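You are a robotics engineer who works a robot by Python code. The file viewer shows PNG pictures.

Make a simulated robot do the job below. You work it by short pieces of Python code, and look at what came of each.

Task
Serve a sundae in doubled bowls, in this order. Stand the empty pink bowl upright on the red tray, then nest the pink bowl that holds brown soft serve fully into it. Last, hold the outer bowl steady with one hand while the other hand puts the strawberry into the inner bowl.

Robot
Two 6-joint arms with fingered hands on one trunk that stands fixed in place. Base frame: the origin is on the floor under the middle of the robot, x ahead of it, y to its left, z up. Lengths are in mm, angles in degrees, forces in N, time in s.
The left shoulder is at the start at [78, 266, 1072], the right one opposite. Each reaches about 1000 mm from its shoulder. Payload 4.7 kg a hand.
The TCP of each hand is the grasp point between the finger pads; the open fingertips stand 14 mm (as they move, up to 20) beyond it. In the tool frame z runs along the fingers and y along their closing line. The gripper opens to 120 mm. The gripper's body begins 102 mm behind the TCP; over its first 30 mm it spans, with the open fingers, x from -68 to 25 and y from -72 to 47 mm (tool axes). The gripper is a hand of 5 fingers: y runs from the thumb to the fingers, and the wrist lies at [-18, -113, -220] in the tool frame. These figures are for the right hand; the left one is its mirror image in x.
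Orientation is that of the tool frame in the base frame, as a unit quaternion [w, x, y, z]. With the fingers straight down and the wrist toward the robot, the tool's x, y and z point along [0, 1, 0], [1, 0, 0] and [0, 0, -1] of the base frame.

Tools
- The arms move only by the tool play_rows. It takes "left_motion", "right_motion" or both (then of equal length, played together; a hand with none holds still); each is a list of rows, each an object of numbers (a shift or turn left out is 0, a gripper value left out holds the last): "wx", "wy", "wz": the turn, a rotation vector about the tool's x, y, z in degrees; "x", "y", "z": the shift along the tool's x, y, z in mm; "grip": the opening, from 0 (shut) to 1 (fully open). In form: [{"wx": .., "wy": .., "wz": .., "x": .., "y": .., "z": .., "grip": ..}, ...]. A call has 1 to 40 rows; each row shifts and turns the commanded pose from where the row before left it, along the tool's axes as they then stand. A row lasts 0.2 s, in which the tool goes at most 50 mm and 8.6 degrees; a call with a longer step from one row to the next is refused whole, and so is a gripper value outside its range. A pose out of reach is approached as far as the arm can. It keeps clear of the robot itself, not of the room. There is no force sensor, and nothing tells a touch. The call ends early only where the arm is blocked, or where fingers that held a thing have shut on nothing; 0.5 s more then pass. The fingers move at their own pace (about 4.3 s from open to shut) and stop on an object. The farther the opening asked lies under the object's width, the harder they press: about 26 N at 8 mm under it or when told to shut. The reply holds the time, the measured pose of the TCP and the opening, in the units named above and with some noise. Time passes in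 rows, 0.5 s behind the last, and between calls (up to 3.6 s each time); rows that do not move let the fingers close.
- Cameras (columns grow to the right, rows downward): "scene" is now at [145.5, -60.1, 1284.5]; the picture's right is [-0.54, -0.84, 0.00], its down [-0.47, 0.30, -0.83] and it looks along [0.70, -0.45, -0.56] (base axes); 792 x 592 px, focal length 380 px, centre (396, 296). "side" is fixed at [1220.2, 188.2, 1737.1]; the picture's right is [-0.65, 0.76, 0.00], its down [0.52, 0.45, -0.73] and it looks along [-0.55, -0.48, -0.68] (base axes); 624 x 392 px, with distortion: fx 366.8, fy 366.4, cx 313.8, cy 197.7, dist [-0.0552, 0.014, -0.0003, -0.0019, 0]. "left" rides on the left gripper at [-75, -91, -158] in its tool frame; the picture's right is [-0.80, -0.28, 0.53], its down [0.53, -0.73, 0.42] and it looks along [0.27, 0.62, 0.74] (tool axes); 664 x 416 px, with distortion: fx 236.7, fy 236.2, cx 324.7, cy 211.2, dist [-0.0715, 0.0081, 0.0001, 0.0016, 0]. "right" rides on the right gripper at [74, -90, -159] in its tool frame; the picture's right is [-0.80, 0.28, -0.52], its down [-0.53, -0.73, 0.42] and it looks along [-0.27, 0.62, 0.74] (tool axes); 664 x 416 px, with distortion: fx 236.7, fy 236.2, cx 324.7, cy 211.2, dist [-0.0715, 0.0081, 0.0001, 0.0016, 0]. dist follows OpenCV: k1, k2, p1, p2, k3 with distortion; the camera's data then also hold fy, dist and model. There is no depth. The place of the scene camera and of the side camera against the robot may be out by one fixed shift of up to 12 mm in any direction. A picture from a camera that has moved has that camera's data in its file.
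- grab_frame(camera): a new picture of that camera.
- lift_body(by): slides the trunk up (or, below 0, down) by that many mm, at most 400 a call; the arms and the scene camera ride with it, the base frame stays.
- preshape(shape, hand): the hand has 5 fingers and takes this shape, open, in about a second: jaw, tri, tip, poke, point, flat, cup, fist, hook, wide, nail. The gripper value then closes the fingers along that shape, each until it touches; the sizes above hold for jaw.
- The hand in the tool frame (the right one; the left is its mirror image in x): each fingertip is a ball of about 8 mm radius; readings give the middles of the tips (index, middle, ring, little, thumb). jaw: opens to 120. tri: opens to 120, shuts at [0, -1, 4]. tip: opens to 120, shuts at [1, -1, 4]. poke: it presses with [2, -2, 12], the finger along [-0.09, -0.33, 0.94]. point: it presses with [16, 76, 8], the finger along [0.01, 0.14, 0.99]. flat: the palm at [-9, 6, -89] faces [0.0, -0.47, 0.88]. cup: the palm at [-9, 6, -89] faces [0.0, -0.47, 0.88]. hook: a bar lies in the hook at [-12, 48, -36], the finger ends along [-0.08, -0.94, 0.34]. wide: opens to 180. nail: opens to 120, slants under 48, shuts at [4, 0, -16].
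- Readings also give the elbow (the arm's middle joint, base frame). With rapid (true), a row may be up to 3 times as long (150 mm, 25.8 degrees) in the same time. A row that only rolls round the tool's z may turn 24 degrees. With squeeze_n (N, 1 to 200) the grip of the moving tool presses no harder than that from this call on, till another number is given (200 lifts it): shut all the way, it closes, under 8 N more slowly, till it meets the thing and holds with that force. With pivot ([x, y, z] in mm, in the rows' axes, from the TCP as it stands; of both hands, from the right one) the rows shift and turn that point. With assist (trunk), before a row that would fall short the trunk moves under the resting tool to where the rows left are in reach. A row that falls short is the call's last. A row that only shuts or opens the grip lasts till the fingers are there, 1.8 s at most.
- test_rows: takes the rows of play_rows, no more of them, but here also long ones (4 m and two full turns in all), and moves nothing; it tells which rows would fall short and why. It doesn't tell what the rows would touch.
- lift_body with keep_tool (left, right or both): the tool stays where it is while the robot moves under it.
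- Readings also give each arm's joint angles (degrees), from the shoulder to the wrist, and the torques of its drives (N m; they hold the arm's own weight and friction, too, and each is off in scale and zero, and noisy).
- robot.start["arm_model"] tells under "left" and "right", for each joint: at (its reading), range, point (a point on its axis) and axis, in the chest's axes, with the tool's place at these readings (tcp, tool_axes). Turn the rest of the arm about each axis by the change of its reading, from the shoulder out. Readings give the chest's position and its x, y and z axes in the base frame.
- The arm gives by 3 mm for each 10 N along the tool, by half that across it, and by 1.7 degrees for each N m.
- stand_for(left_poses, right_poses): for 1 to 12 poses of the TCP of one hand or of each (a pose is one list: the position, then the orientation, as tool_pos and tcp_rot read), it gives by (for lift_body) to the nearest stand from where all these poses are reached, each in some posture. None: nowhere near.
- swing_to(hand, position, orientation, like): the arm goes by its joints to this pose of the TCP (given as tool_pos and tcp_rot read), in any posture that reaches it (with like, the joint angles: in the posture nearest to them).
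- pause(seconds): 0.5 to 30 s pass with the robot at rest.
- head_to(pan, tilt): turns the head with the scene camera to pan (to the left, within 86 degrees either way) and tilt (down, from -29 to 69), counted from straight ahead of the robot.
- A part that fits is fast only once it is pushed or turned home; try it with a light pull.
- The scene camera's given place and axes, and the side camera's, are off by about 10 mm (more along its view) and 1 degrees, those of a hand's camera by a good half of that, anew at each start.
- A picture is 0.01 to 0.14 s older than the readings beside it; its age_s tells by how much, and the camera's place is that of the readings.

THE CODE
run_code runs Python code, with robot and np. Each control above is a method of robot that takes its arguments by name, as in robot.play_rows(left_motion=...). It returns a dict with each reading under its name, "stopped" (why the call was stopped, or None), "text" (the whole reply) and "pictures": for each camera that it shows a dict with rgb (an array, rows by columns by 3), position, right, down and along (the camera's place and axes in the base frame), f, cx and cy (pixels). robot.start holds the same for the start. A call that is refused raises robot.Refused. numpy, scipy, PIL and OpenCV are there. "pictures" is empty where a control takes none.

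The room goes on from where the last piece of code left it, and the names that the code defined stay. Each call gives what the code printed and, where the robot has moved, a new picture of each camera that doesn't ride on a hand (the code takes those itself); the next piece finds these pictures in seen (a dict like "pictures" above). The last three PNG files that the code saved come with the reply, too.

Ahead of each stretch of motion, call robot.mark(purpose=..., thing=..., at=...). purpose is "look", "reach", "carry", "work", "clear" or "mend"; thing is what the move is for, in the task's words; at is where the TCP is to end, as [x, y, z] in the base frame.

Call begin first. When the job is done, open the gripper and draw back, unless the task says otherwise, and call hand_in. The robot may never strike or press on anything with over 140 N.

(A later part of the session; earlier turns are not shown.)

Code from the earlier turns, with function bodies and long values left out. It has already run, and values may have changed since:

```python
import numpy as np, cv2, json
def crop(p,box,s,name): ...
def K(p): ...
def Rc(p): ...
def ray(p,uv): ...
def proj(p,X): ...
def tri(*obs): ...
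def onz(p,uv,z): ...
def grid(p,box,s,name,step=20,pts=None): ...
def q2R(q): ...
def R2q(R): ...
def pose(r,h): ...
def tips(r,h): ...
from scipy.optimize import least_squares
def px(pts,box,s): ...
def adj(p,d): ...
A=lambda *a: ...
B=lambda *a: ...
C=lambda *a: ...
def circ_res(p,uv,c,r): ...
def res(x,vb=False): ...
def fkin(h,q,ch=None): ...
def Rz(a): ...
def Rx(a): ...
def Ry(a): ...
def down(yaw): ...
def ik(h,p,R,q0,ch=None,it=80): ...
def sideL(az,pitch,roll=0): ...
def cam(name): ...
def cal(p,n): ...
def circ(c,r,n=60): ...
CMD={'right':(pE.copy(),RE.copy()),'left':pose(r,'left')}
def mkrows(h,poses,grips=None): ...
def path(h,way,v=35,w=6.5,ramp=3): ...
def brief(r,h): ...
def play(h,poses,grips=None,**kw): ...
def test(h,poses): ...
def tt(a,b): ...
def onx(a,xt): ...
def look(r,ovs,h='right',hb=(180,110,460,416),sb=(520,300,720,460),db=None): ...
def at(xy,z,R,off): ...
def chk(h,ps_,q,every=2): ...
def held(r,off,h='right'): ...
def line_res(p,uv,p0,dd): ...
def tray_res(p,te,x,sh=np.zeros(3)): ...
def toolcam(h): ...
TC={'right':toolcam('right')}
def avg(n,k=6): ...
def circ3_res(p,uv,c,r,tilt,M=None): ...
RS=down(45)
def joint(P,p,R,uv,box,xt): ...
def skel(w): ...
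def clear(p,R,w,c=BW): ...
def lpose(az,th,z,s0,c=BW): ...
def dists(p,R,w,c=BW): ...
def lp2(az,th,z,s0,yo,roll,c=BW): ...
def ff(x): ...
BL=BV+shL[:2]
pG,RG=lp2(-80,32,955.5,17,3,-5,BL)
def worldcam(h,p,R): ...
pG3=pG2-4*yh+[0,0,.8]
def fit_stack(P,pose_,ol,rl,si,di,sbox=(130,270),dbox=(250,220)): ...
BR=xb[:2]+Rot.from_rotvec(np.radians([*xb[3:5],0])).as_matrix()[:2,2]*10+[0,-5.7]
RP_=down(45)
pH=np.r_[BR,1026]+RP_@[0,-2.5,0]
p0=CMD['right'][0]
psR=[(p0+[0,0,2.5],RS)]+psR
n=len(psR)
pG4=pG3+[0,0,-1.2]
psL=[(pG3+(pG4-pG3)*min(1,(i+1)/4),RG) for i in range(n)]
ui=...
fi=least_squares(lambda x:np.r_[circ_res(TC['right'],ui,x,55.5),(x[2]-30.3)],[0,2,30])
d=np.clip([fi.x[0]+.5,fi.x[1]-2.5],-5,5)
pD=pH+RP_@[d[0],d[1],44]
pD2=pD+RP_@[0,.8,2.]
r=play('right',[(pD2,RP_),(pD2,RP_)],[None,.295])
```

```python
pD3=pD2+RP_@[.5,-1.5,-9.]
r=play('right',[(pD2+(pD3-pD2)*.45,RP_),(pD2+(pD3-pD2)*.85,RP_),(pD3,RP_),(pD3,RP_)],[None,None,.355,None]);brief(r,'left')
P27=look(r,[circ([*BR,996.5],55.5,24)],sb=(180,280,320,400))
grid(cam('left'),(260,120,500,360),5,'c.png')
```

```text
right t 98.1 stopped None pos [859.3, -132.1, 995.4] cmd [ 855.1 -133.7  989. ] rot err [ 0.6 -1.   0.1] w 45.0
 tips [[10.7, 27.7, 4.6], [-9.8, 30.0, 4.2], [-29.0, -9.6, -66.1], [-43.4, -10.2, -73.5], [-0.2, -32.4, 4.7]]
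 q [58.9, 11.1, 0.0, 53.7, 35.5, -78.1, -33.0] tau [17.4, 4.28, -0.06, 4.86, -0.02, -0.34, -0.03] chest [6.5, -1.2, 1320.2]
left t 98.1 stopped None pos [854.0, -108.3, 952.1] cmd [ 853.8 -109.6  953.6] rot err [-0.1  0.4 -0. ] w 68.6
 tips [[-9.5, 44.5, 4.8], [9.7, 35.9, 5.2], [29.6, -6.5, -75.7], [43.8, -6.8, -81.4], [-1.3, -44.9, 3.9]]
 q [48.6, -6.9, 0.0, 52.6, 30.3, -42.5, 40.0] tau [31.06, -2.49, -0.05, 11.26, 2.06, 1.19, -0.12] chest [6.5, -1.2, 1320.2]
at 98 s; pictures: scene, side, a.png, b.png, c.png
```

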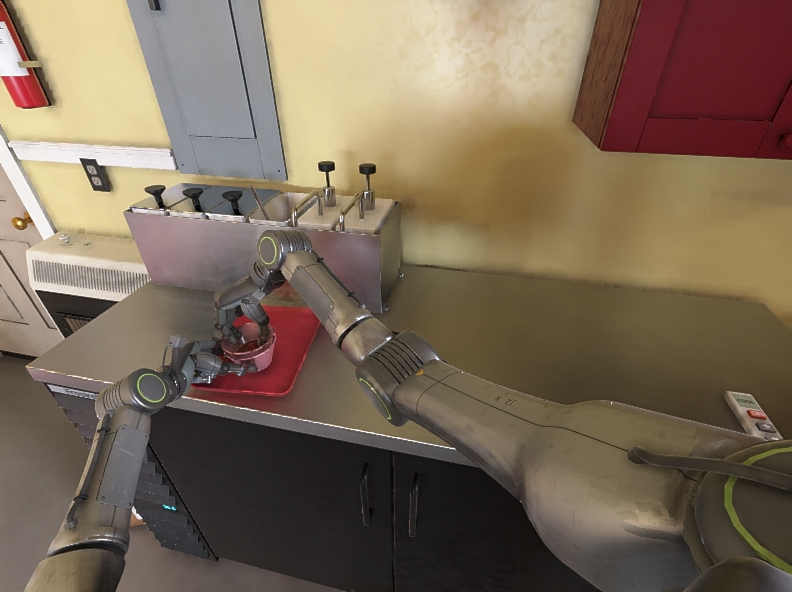

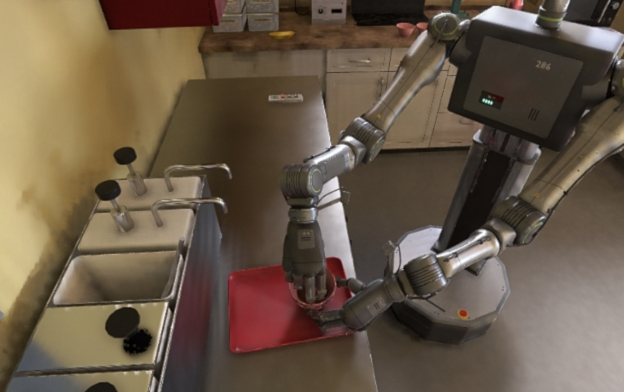

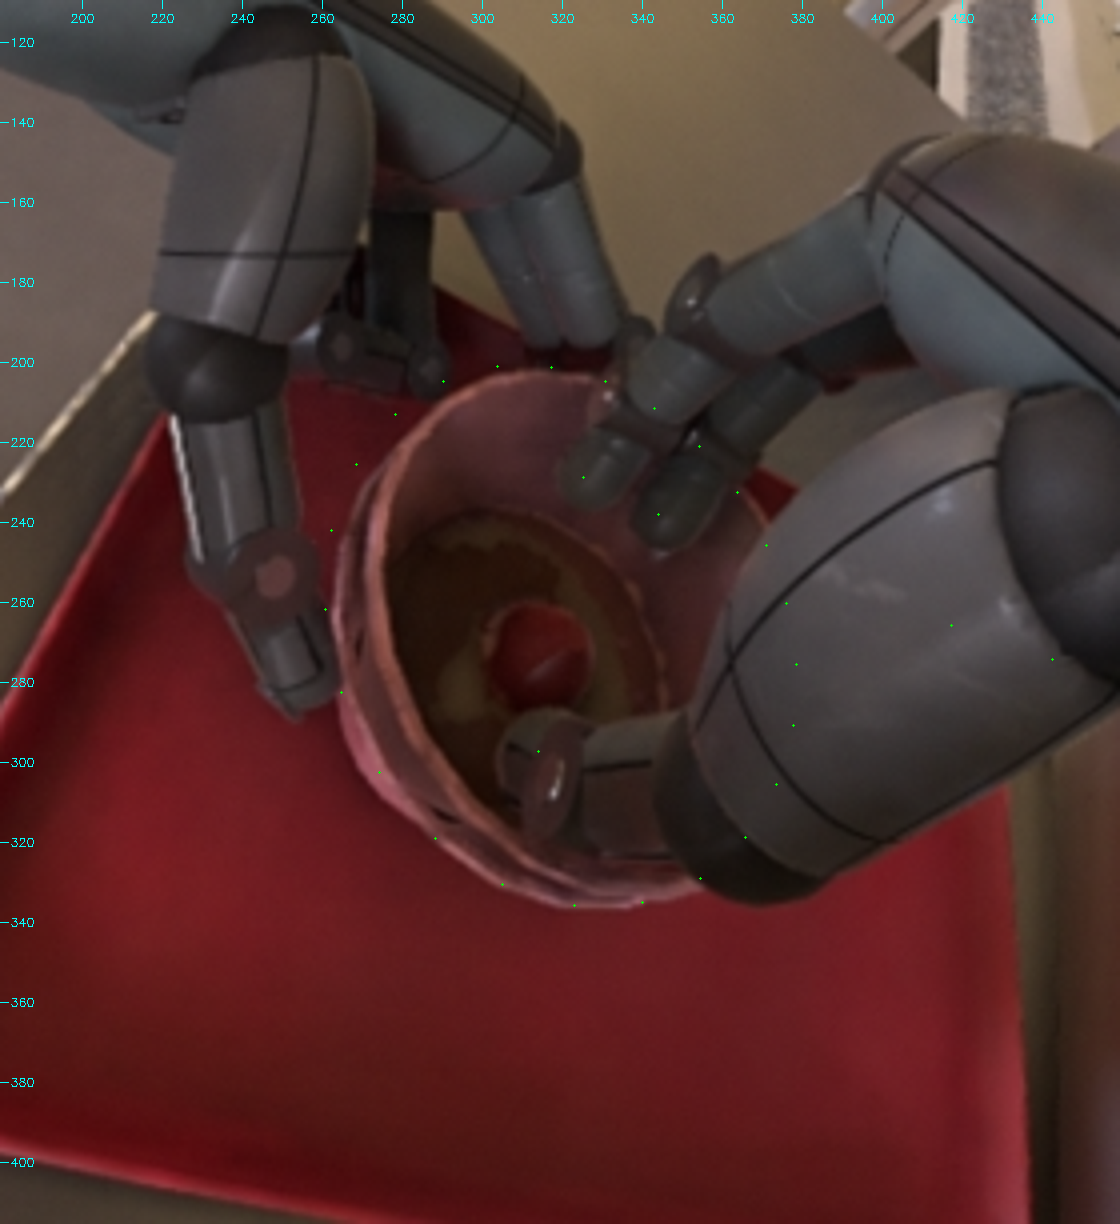

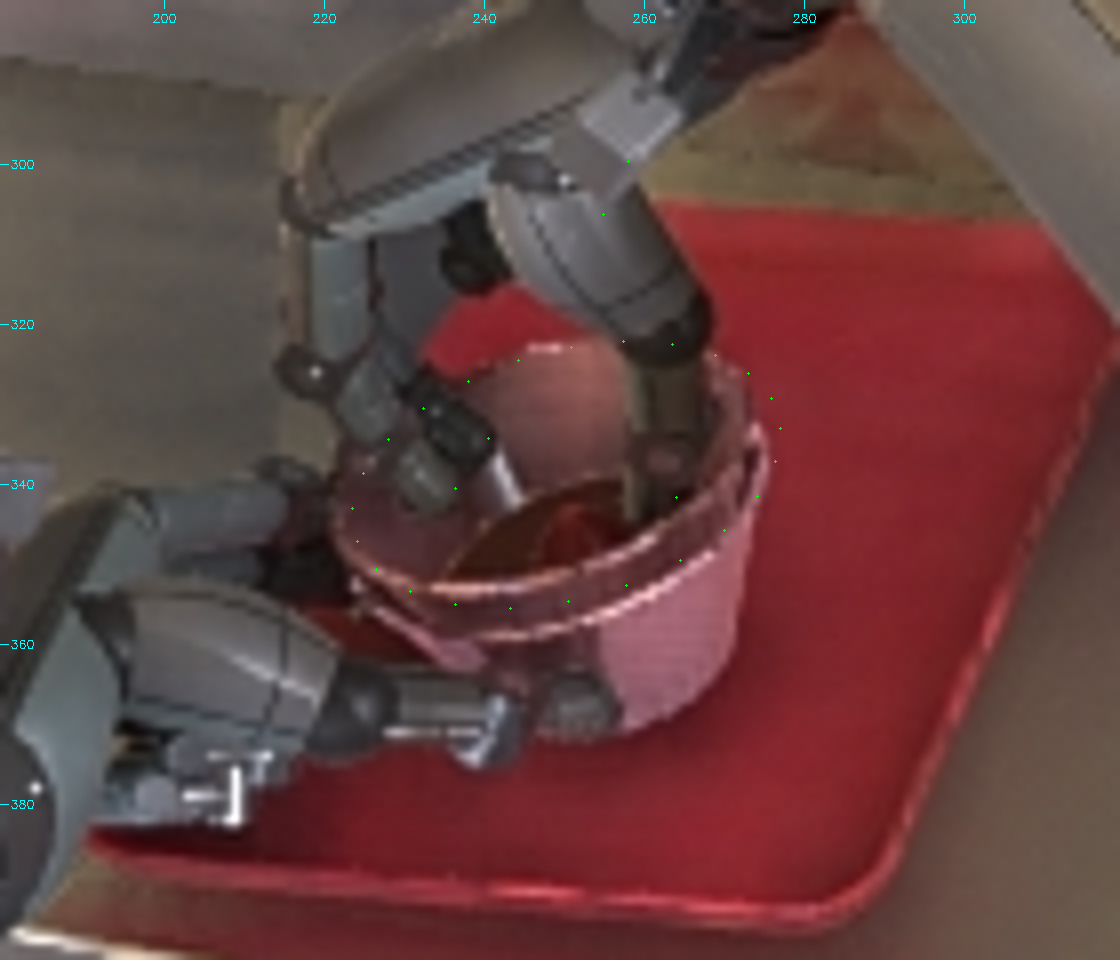

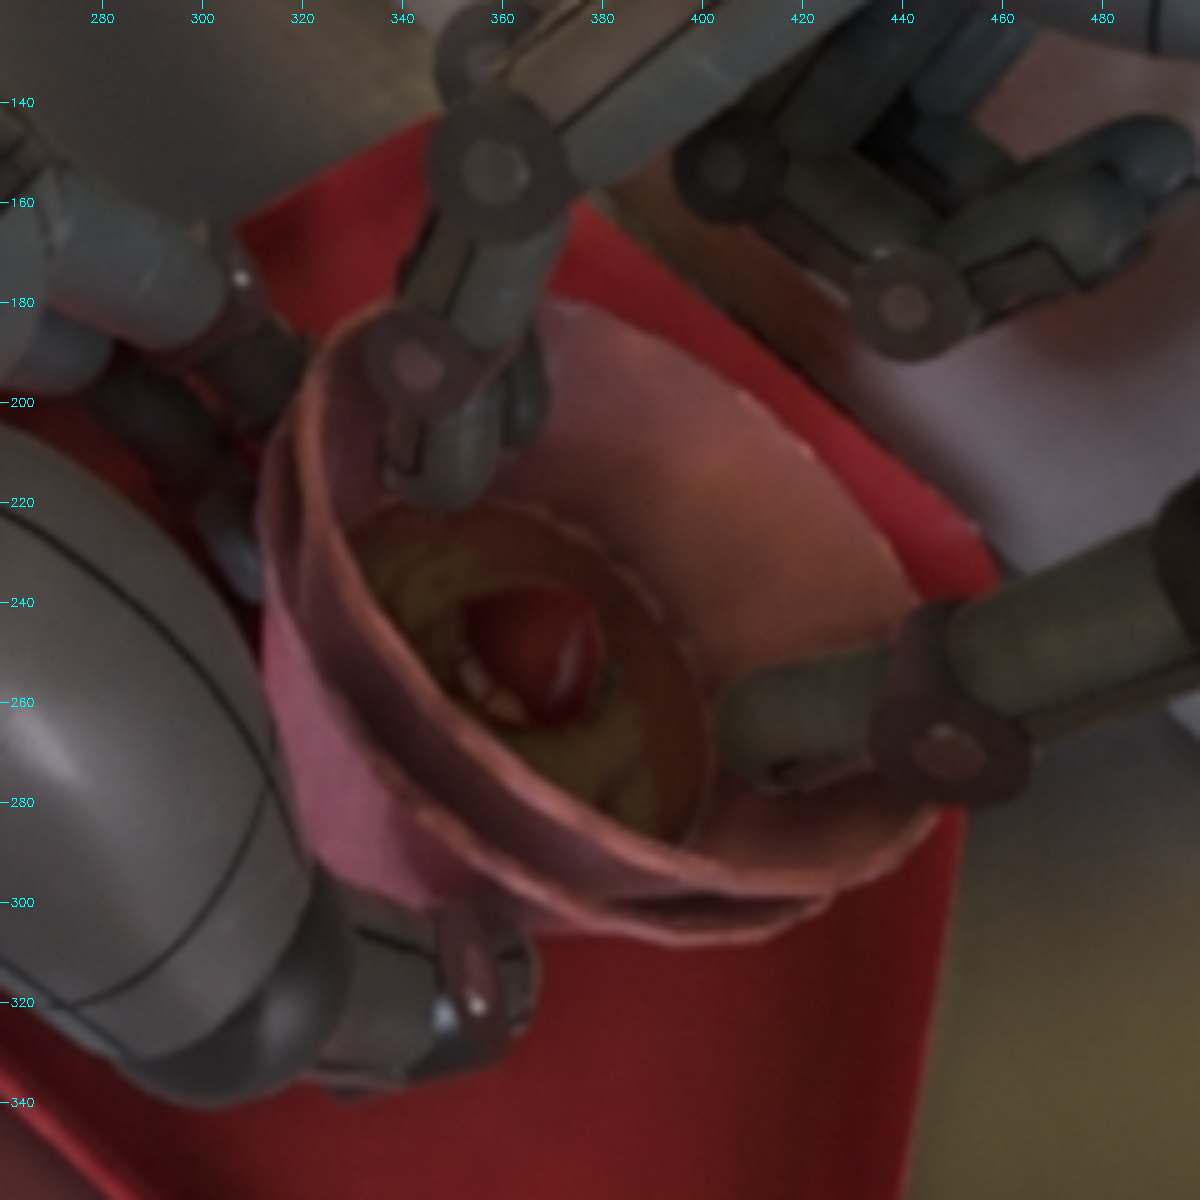

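```python
pO=np.array([730.,-290,1075])
first=[(pD3+[1,.5,z],RP_) for z in(3,7,11)]
sv=CMD['right'];CMD['right']=first[-1]
ps_=first+path('right',[(pD3+[1,.5,45],RP_),(pD3+[-30,-36,75],RP_),(pO,RP_)],v=32,ramp=4);CMD['right']=sv
robot.mark(purpose='clear',thing='strawberry',at=[float(v) for v in pO])
g=[.25]+[None]*(len(ps_)-1);g[8]=.7
r=play('right',ps_,g,squeeze_n=20);brief(r,'left')
P28=look(r,[circ([*BL,996],55.5,24),circ([*BL,922.5],33,24)],h='left',hb=(220,110,520,416),sb=(130,270,310,420),db=(250,220,450,372))
```

```text
right t 99.2 stopped stopped in row 4 (right hand): the held thing left the tool; the commanded pose is now the measured one pos [857.5, -134.1, 1001.4] cmd [ 730. -290. 1075.] rot err [0.  0.  0.2] w 28.1
 tips [[10.6, 23.1, 4.5], [-9.9, 23.8, 5.0], [-30.1, -9.3, -65.7], [-43.4, -10.2, -73.5], [0.6, -24.0, 3.2]]
 q [59.6, 11.3, 0.0, 53.7, 35.3, -79.6, -32.3] tau [23.22, 5.71, -0.07, 8.88, 0.68, 0.95, 0.08] chest [7.7, -1.3, 1319.3]
clock: 99.2
left_tool_pos: [853.2, -109.9, 953.3]
left_tcp_rot: [0.345, 0.545, 0.683, -0.342]
left_width: 64.8
left_shape: tri
left_fingertips: [[-11.6, 42.5, 4.7], [10.8, 32.5, 3.8], [29.6, -6.5, -75.7], [43.8, -6.8, -81.4], [0.9, -45.4, 3.7]]
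left_joint angles: [48.6, -6.9, 0.0, 52.8, 30.4, -42.6, 39.7]
left_joint torques: [29.6, -0.46, -0.06, 10.93, 1.02, 1.29, -0.04]
left_elbow: [398.3, 165.8, 1050.4]
right_tool_pos: [857.5, -134.1, 1001.4]
right_tcp_rot: [0.0, 0.381, 0.925, 0.0]
right_width: 28.1
right_shape: tri
right_fingertips: [[10.6, 23.1, 4.5], [-9.9, 23.8, 5.0], [-30.1, -9.3, -65.7], [-43.4, -10.2, -73.5], [0.6, -24.0, 3.2]]
right_joint angles: [59.6, 11.3, 0.0, 53.7, 35.3, -79.6, -32.3]
right_joint torques: [23.22, 5.71, -0.07, 8.88, 0.68, 0.95, 0.08]
right_elbow: [471.6, -276.6, 1138.0]
right joints allow a turn about the tool's z of: [110.0, -20.0]
trunk travel left (down, up): [-796.0, 144.0]
chest position: [7.7, -1.3, 1319.3]
chest axes: [[1.0, 0.0, -0.0059], [0.0, 1.0, 0.0007], [0.0059, -0.0007, 1.0]]
head pan, tilt: [-32.6, 33.9]
stopped in row 4 (right hand): the held thing left the tool; the commanded pose is now the measured one
left t 99.2 stopped stopped in row 4 (right hand): the held thing left the tool; the commanded pose is now the measured one pos [853.2, -109.9, 953.3] cmd [ 853.8 -109.6  953.6] rot err [-0.   0.2 -0.1] w 64.8
 tips [[-11.6, 42.5, 4.7], [10.8, 32.5, 3.8], [29.6, -6.5, -75.7], [43.8, -6.8, -81.4], [0.9, -45.4, 3.7]]
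 q [48.6, -6.9, 0.0, 52.8, 30.4, -42.6, 39.7] tau [29.6, -0.46, -0.06, 10.93, 1.02, 1.29, -0.04] chest [7.7, -1.3, 1319.3]
at 99 s; pictures: scene, side, a.png, b.png, c.png
```

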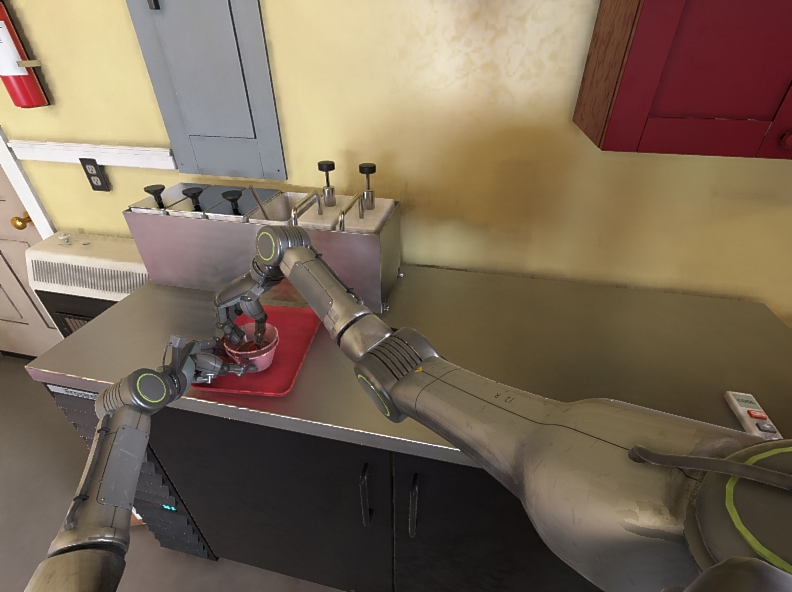

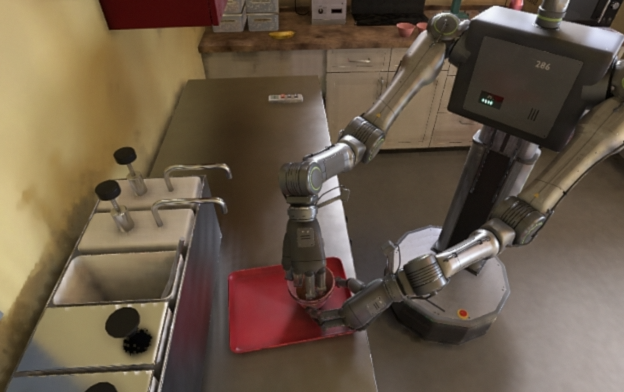

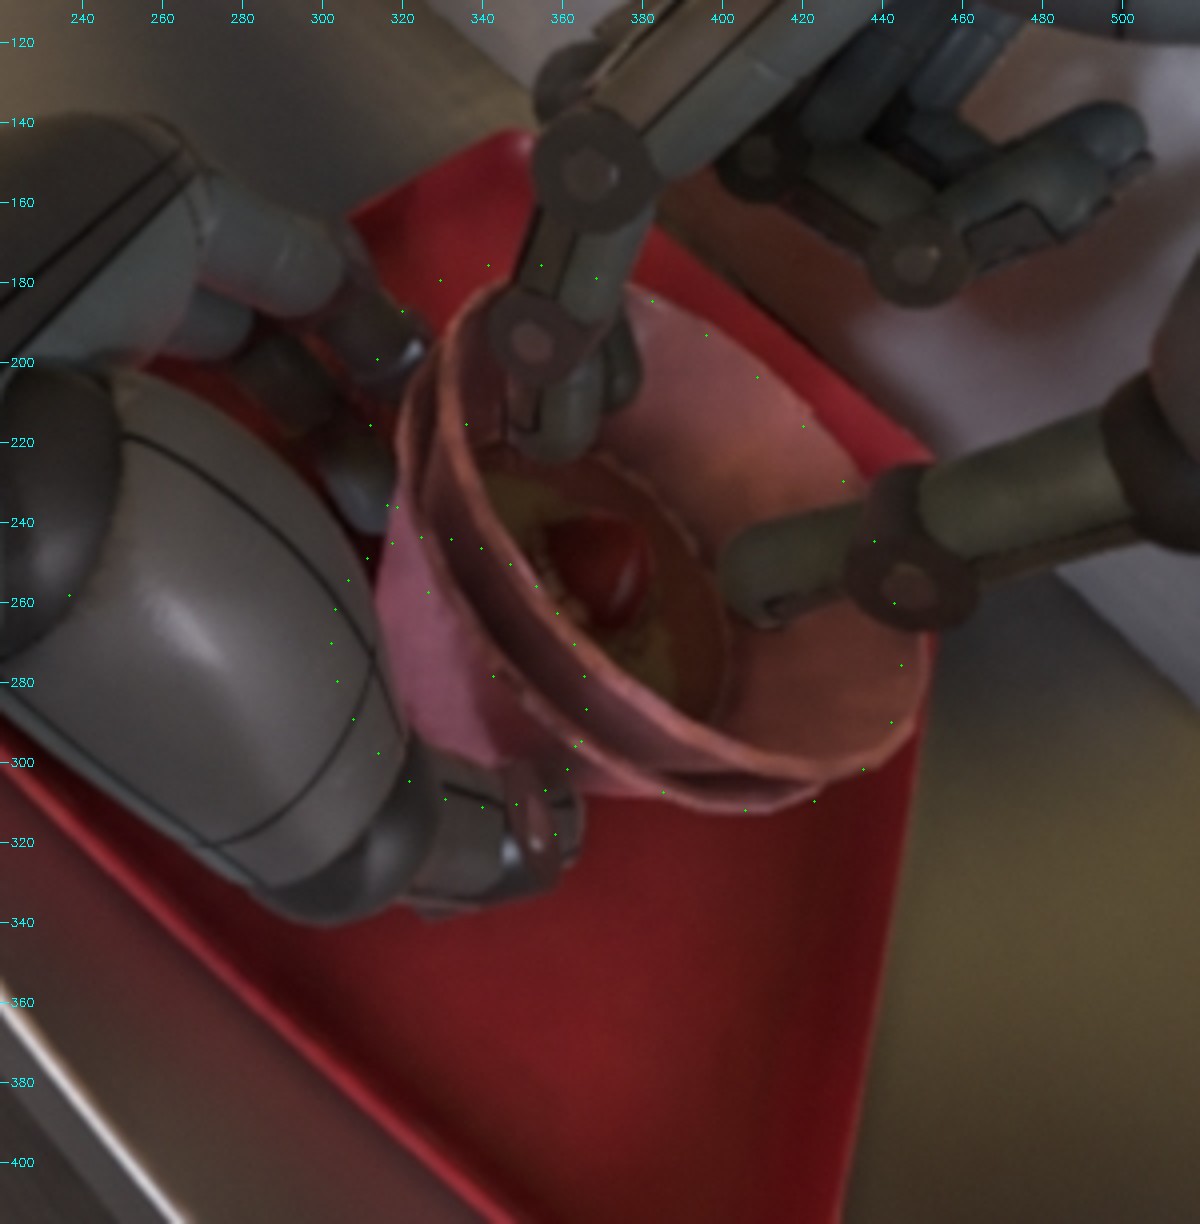

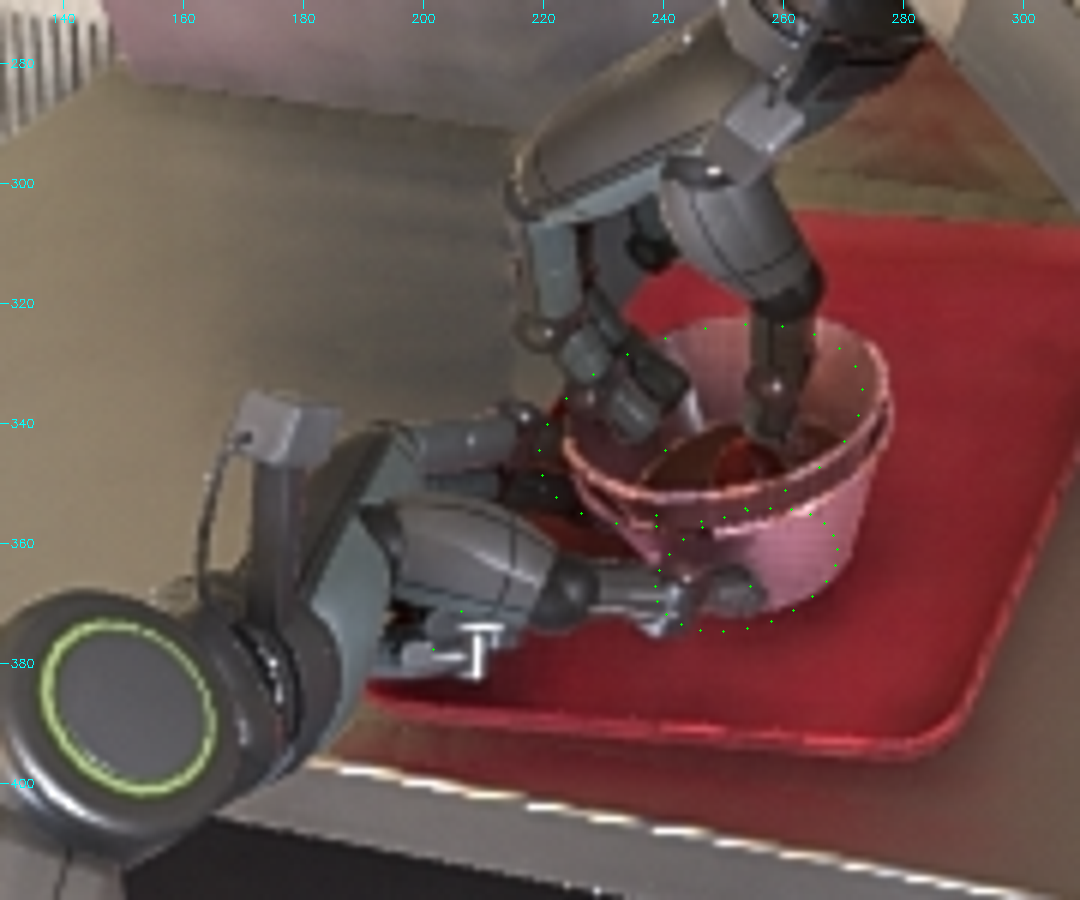

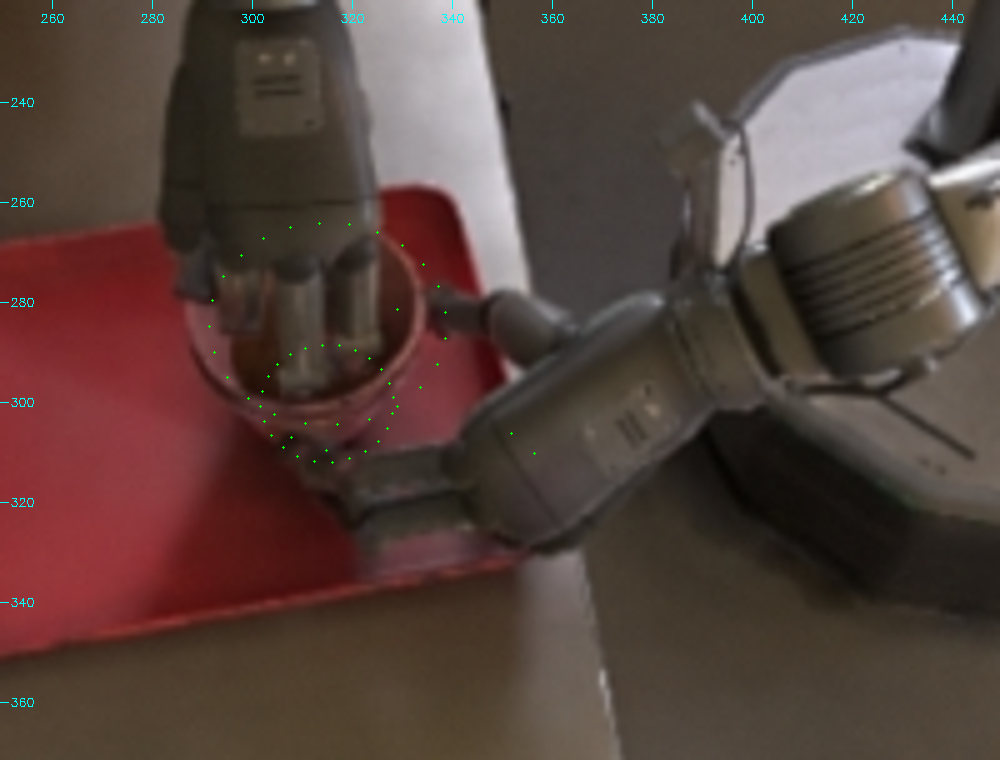

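```python
p0=CMD['right'][0]
psR=path('right',[(p0+[0,-2,32],RP_),(p0+[-30,-38,62],RP_),(pO,RP_)],v=32,ramp=4)
n=len(psR);print(n)
gR=[None]*n;gR[4]=1.
gL=[.56,None,None,None,.6,.64,.7,.95]+[None]*(n-8)
psL=[CMD['left']]*n
r=robot.play_rows(left_motion=mkrows('left',psL,gL),right_motion=mkrows('right',psR,gR),squeeze_n=4)
CMD['right']=psR[-1] if not r['stopped'] else pose(r,'right')
brief(r,'left');brief(r,'right')
P29=look(r,[circ([*BL,996],55.5,24),circ([*BL,922.5],33,24)],h='left',hb=(220,110,520,416),sb=(130,270,310,420),db=(250,220,450,372))
```

```text
12
left t 102.3 stopped None pos [853.2, -109.9, 953.3] cmd [ 853.8 -109.6  953.6] rot err [ 0.   0.2 -0.2] w 115.3
 tips [[-11.1, 66.0, 5.3], [10.5, 66.1, 5.4], [28.5, -8.9, -65.7], [43.8, -9.7, -73.5], [-0.2, -66.9, 3.0]]
 q [48.6, -6.8, 0.0, 52.6, 30.7, -42.5, 39.4] tau [27.55, -0.12, 0.05, 10.09, 0.67, 1.11, -0.02] chest [6.7, -2.1, 1319.7]
right t 102.3 stopped None pos [729.1, -289.9, 1075.5] cmd [ 730. -290. 1075.] rot err [0.  0.  0.2] w 114.4
 tips [[11.1, 68.6, 3.7], [-9.4, 68.3, 4.9], [-30.1, -9.3, -65.7], [-43.4, -10.2, -73.5], [-0.5, -69.1, 2.3]]
 q [45.2, 30.3, 0.0, 90.3, 53.7, -98.8, -20.7] tau [19.23, 8.29, 0.15, 5.98, 0.47, 1.05, 0.06] chest [6.7, -2.1, 1319.7]
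at 102 s; pictures: scene, side, a.png, b.png, c.png
```

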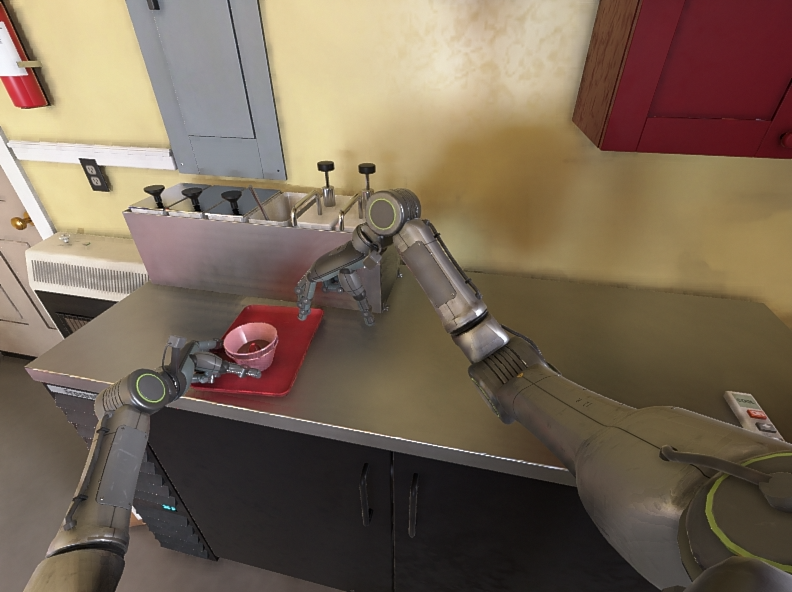

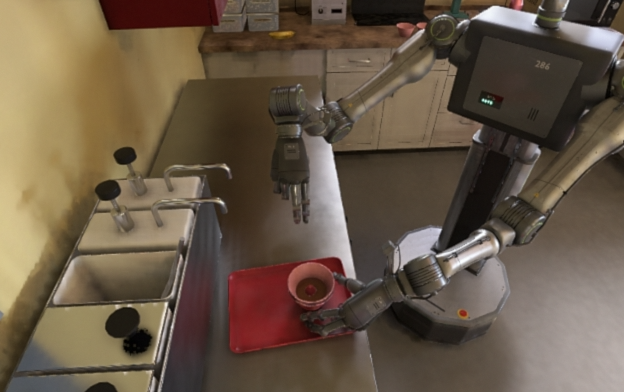

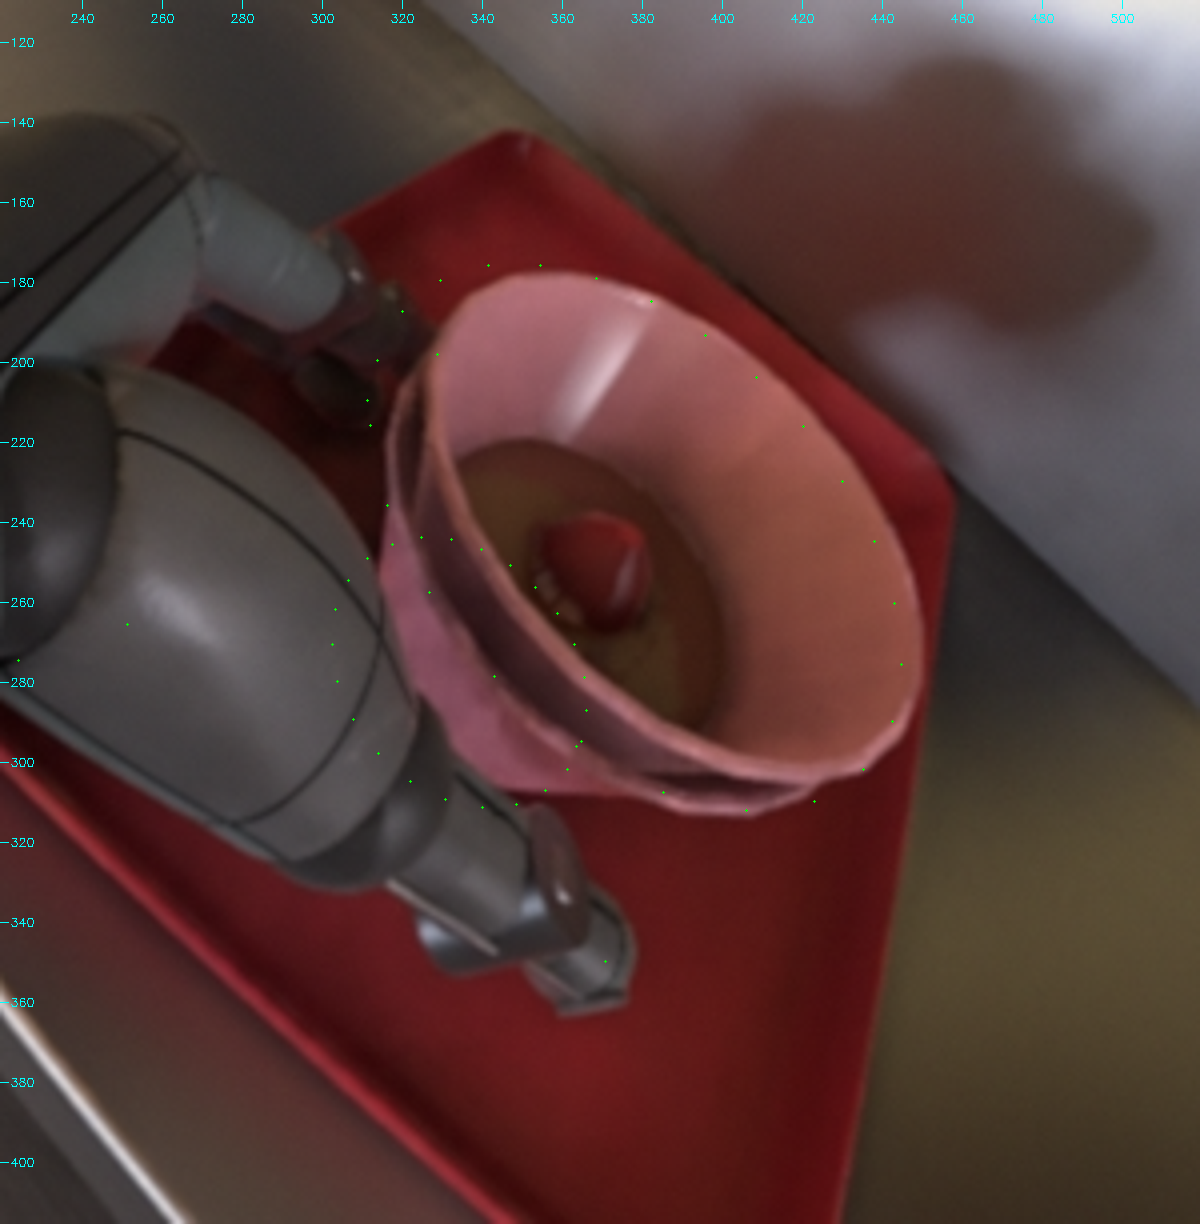

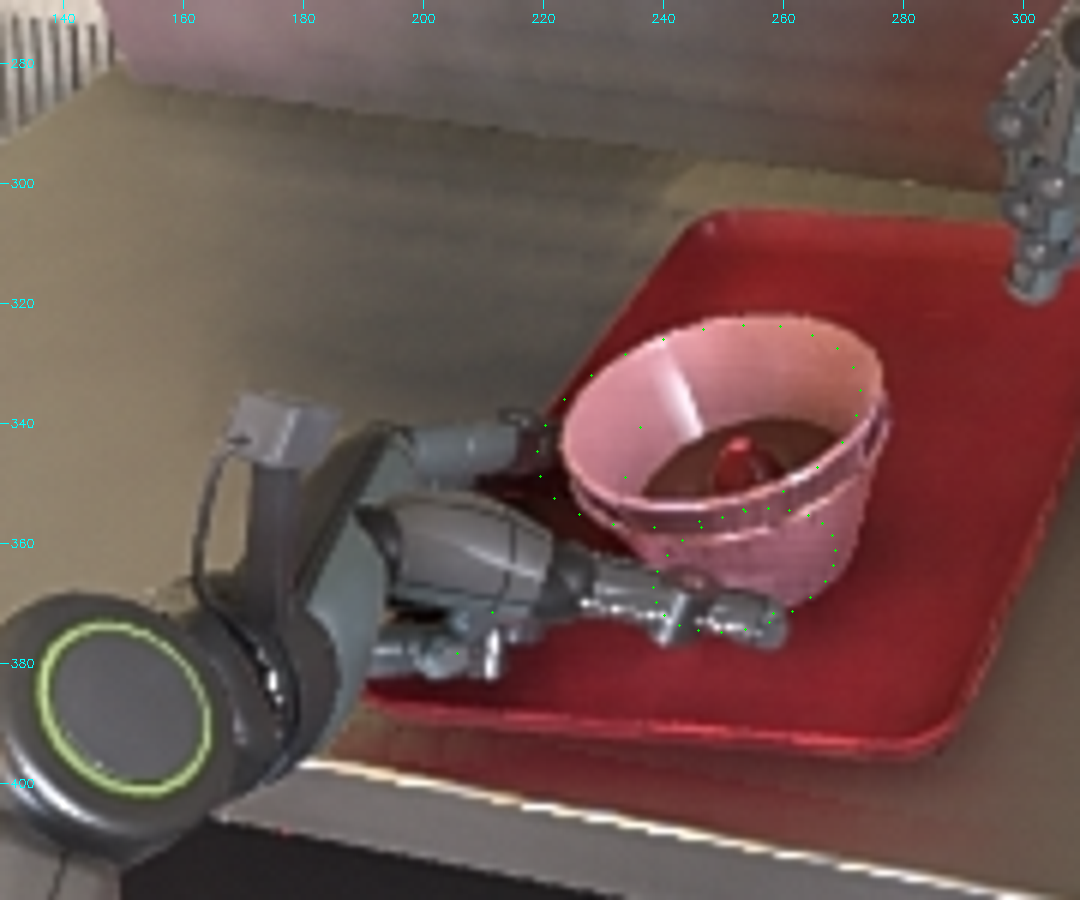

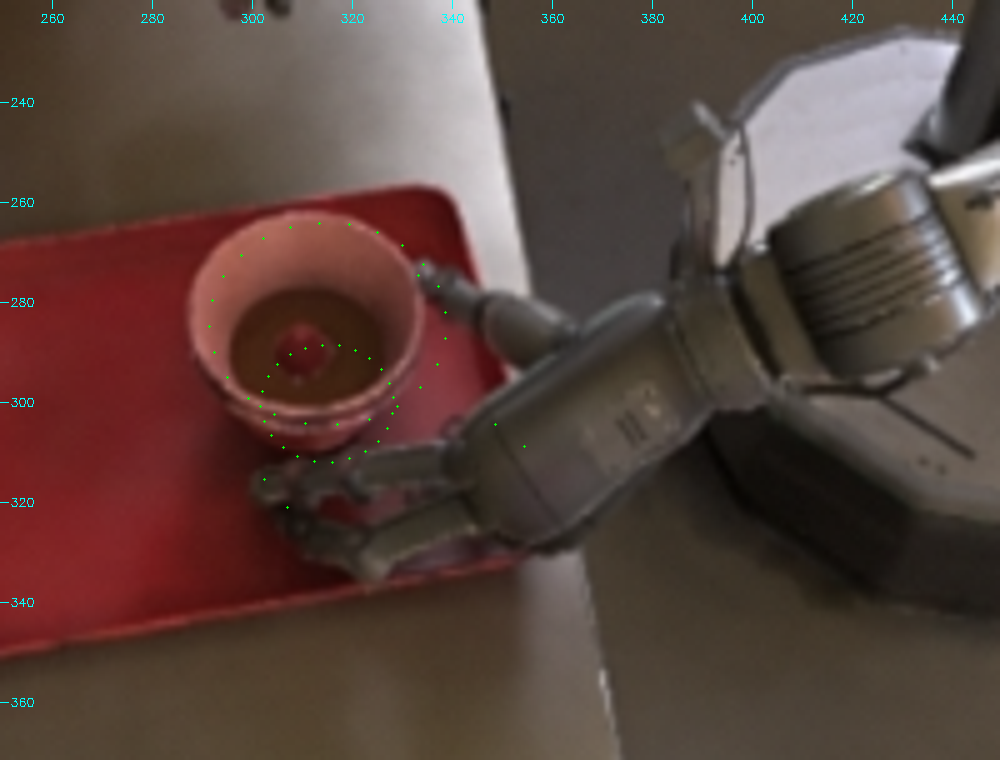

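```python
dL=np.array([np.cos(np.radians(-80)),np.sin(np.radians(-80)),0]);p0=CMD['left'][0]
pEnd=np.array([775.,60,1060])
ps_=path('left',[(p0-dL*22+[0,0,13],RG),(p0-dL*70+[-3,0,45],RG),(pEnd,RG)],v=26,ramp=5)
t=test('left',ps_)
if 'every row' in t['text']:
    robot.mark(purpose='clear',thing='outer bowl',at=[float(v) for v in pEnd])
    r=play('left',ps_,[1.]+[None]*(len(ps_)-1))
Pf={n:avg(n,4) for n in('scene','side','left','right')}
grid(Pf['scene'],(210,310,290,380),14,'a.png',step=10)
u=proj(cal(Pf['right'],'right'),[858,-140,965])[0].astype(int);br=(u[0]-60,max(0,u[1]-60),u[0]+60,max(0,u[1]-60)+120);grid(Pf['right'],br,9,'b.png',step=10)
u=proj(cal(Pf['left'],'left'),[858,-137,965])[0].astype(int);bl_=(u[0]-60,u[1]-60,u[0]+60,u[1]+60);grid(Pf['left'],bl_,9,'c.png',step=10);print(br,bl_)
```

```text
every row is in reach
left fingertips at the last pose, as now bent (base frame): [[843.0, 62.0, 1060.0], [839.0, 73.0, 1042.0], [756.0, 130.0, 1070.0], [751.0, 142.0, 1062.0], [710.0, 46.0, 1064.0]]
left t 105.9 stopped None pos [774.3, 58.9, 1059.5] cmd [ 775.   60. 1060.] rot err [ 0.   0.2 -0.2] w 113.5
 tips [[-9.6, 66.0, 5.1], [10.0, 68.0, 5.3], [28.5, -8.9, -65.7], [43.8, -9.7, -73.5], [0.6, -69.7, 2.3]]
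 q [36.8, 7.8, 0.0, 92.9, 37.4, -70.6, 51.0] tau [25.31, 4.69, -0.17, 7.95, 0.79, 1.32, -0.1] chest [5.7, -1.2, 1319.3]
(np.int64(259), np.int64(112), np.int64(379), np.int64(232)) (np.int64(349), np.int64(197), np.int64(469), np.int64(317))
at 114 s; pictures: scene, side, a.png, b.png, c.png
```

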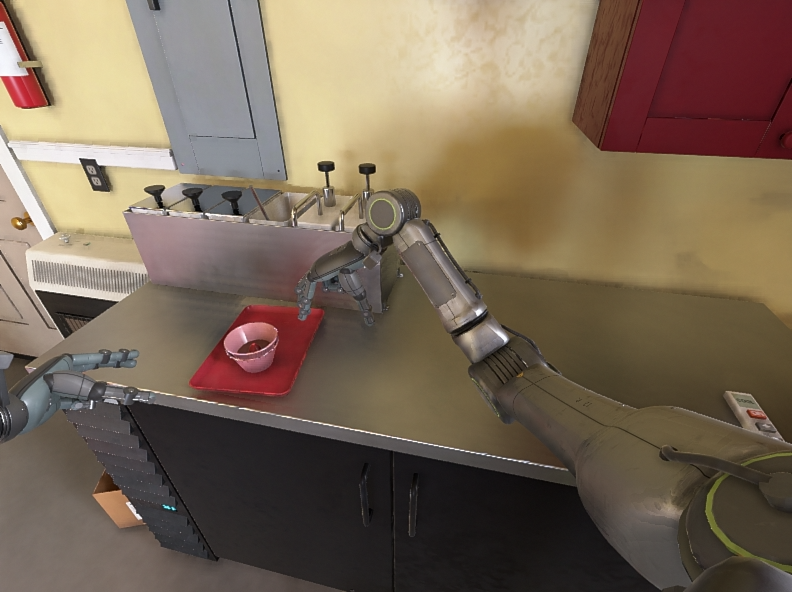

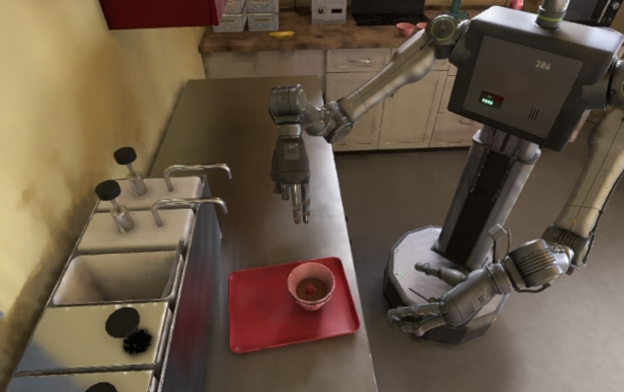

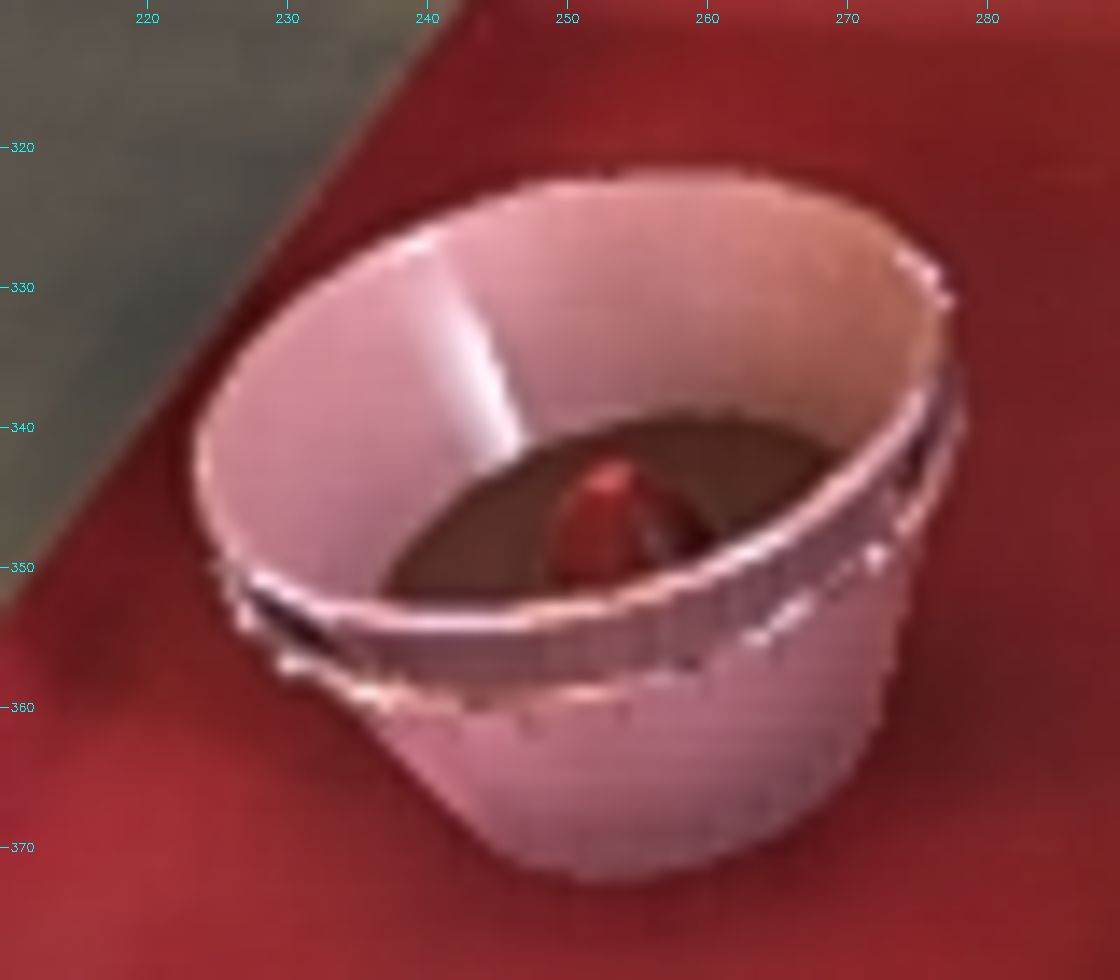

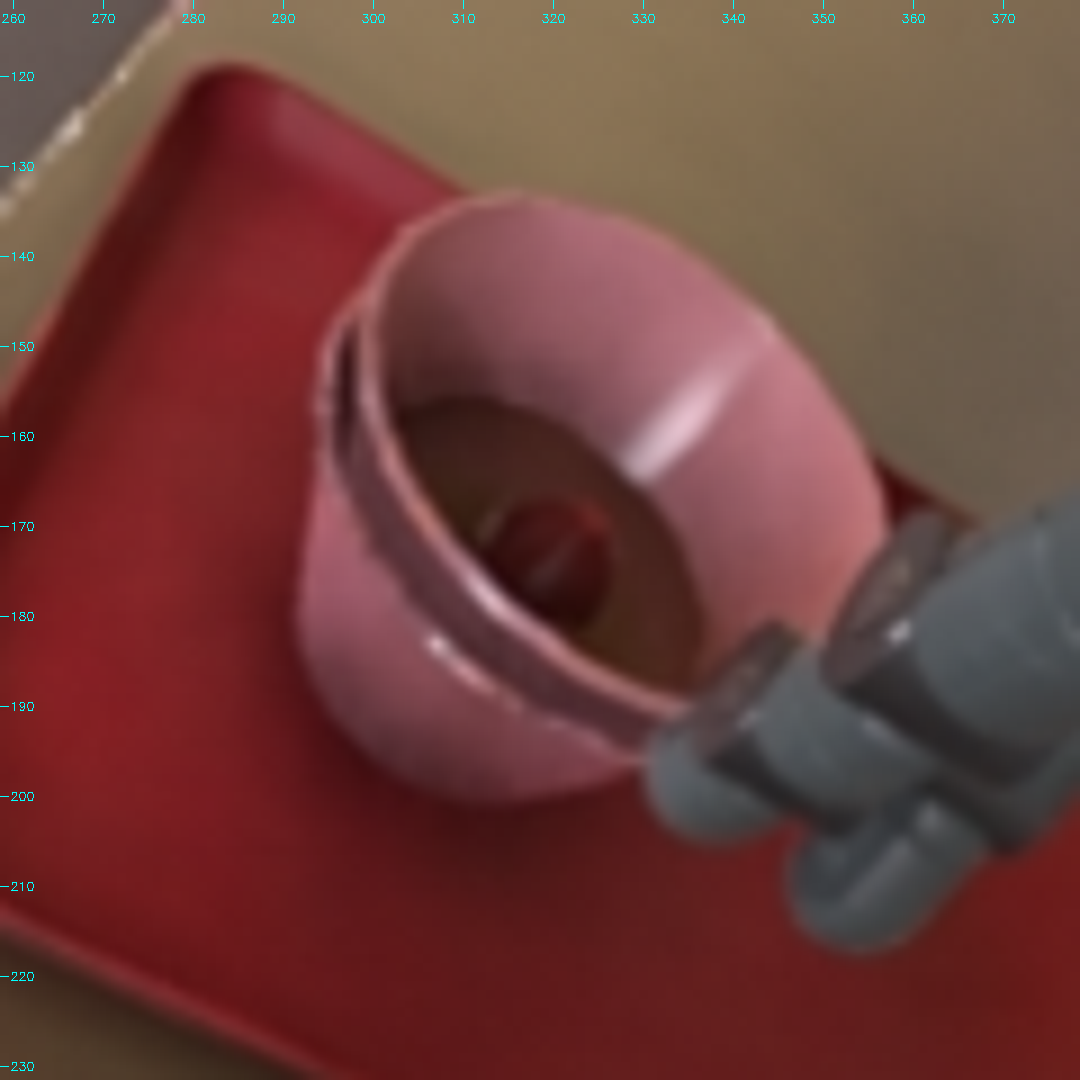

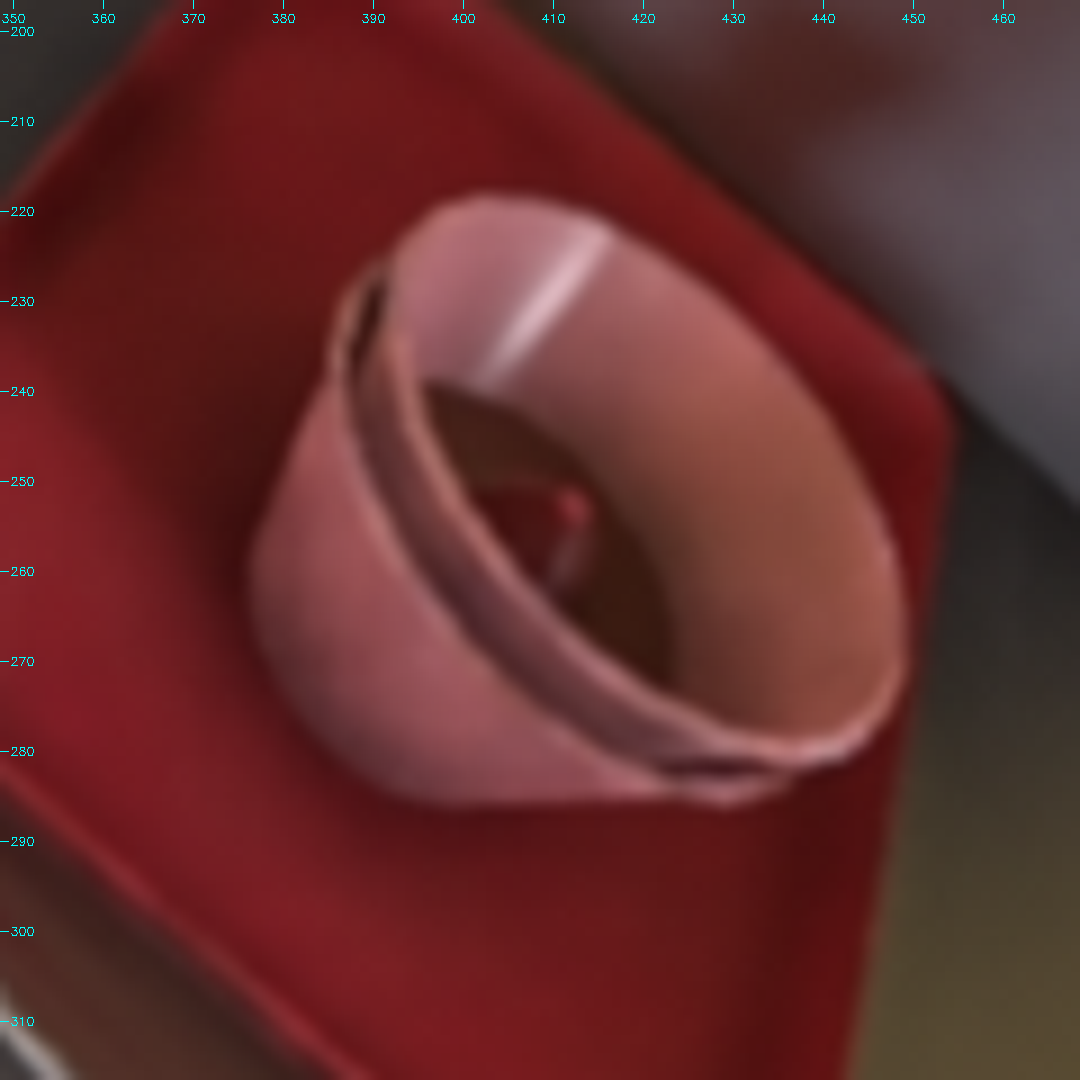

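```python
ps,pr,pl=[cal(Pf[n],n) for n in('scene','right','left')]
si=px([(190,460),(240,345),(400,232),(540,180),(700,168),(860,203),(945,280),(900,450),(760,555),(600,610),(440,635),(290,600)],(210,310),14)
so=px([(235,625),(290,672),(380,708),(580,702),(770,642),(880,560),(965,425)],(210,310),14)
ri=px([(357,350),(400,232),(510,188),(640,220),(770,315),(860,440),(890,530),(400,500),(490,608),(620,705)],(259,112),9)
ro=px([(313,400),(328,325),(345,520),(435,655),(520,718),(620,767)],(259,112),9)
li=px([(385,300),(420,220),(500,191),(610,225),(750,320),(850,450),(905,620),(880,725),(800,770),(680,735),(540,630),(440,490)],(349,197),9)
lo=px([(326,355),(355,280),(365,520),(460,660),(590,772),(730,806)],(349,197),9)
def ff(x):
    ci,co,tl,a,b=x[:3],x[3:6],x[6:8],x[8:11],x[11:14]
    return np.r_[circ3_res(ps,si,ci,56,tl),circ3_res(ps,so,co,56,(0,0)),circ3_res(pr,ri,ci+a,55.7,tl),circ3_res(pr,ro,co+a,55.7,(0,0)),circ3_res(pl,li,ci+b,55.7,tl),circ3_res(pl,lo,co+b,55.7,(0,0)),(a-[0,-5,0])/3,(b-[1,-2,-1])/3]
f=least_squares(ff,[858,-137,997,858,-137,982,0,0,0,-5,0,0,0,0]);print(f.x,f.fun.std(),'inner-outer',f.x[:3]-f.x[3:6])
```

```text
[ 858.01 -134.07  997.53  858.03 -133.71  981.55    0.32    0.1    -0.15   -6.     -0.86    0.39   -0.31   -1.85] 0.2694990613061548 inner-outer [-0.02 -0.36 15.98]
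at 114 s; pictures: none, as the robot has not moved
```

Request:
hand_in()

```text
Handed in.
```

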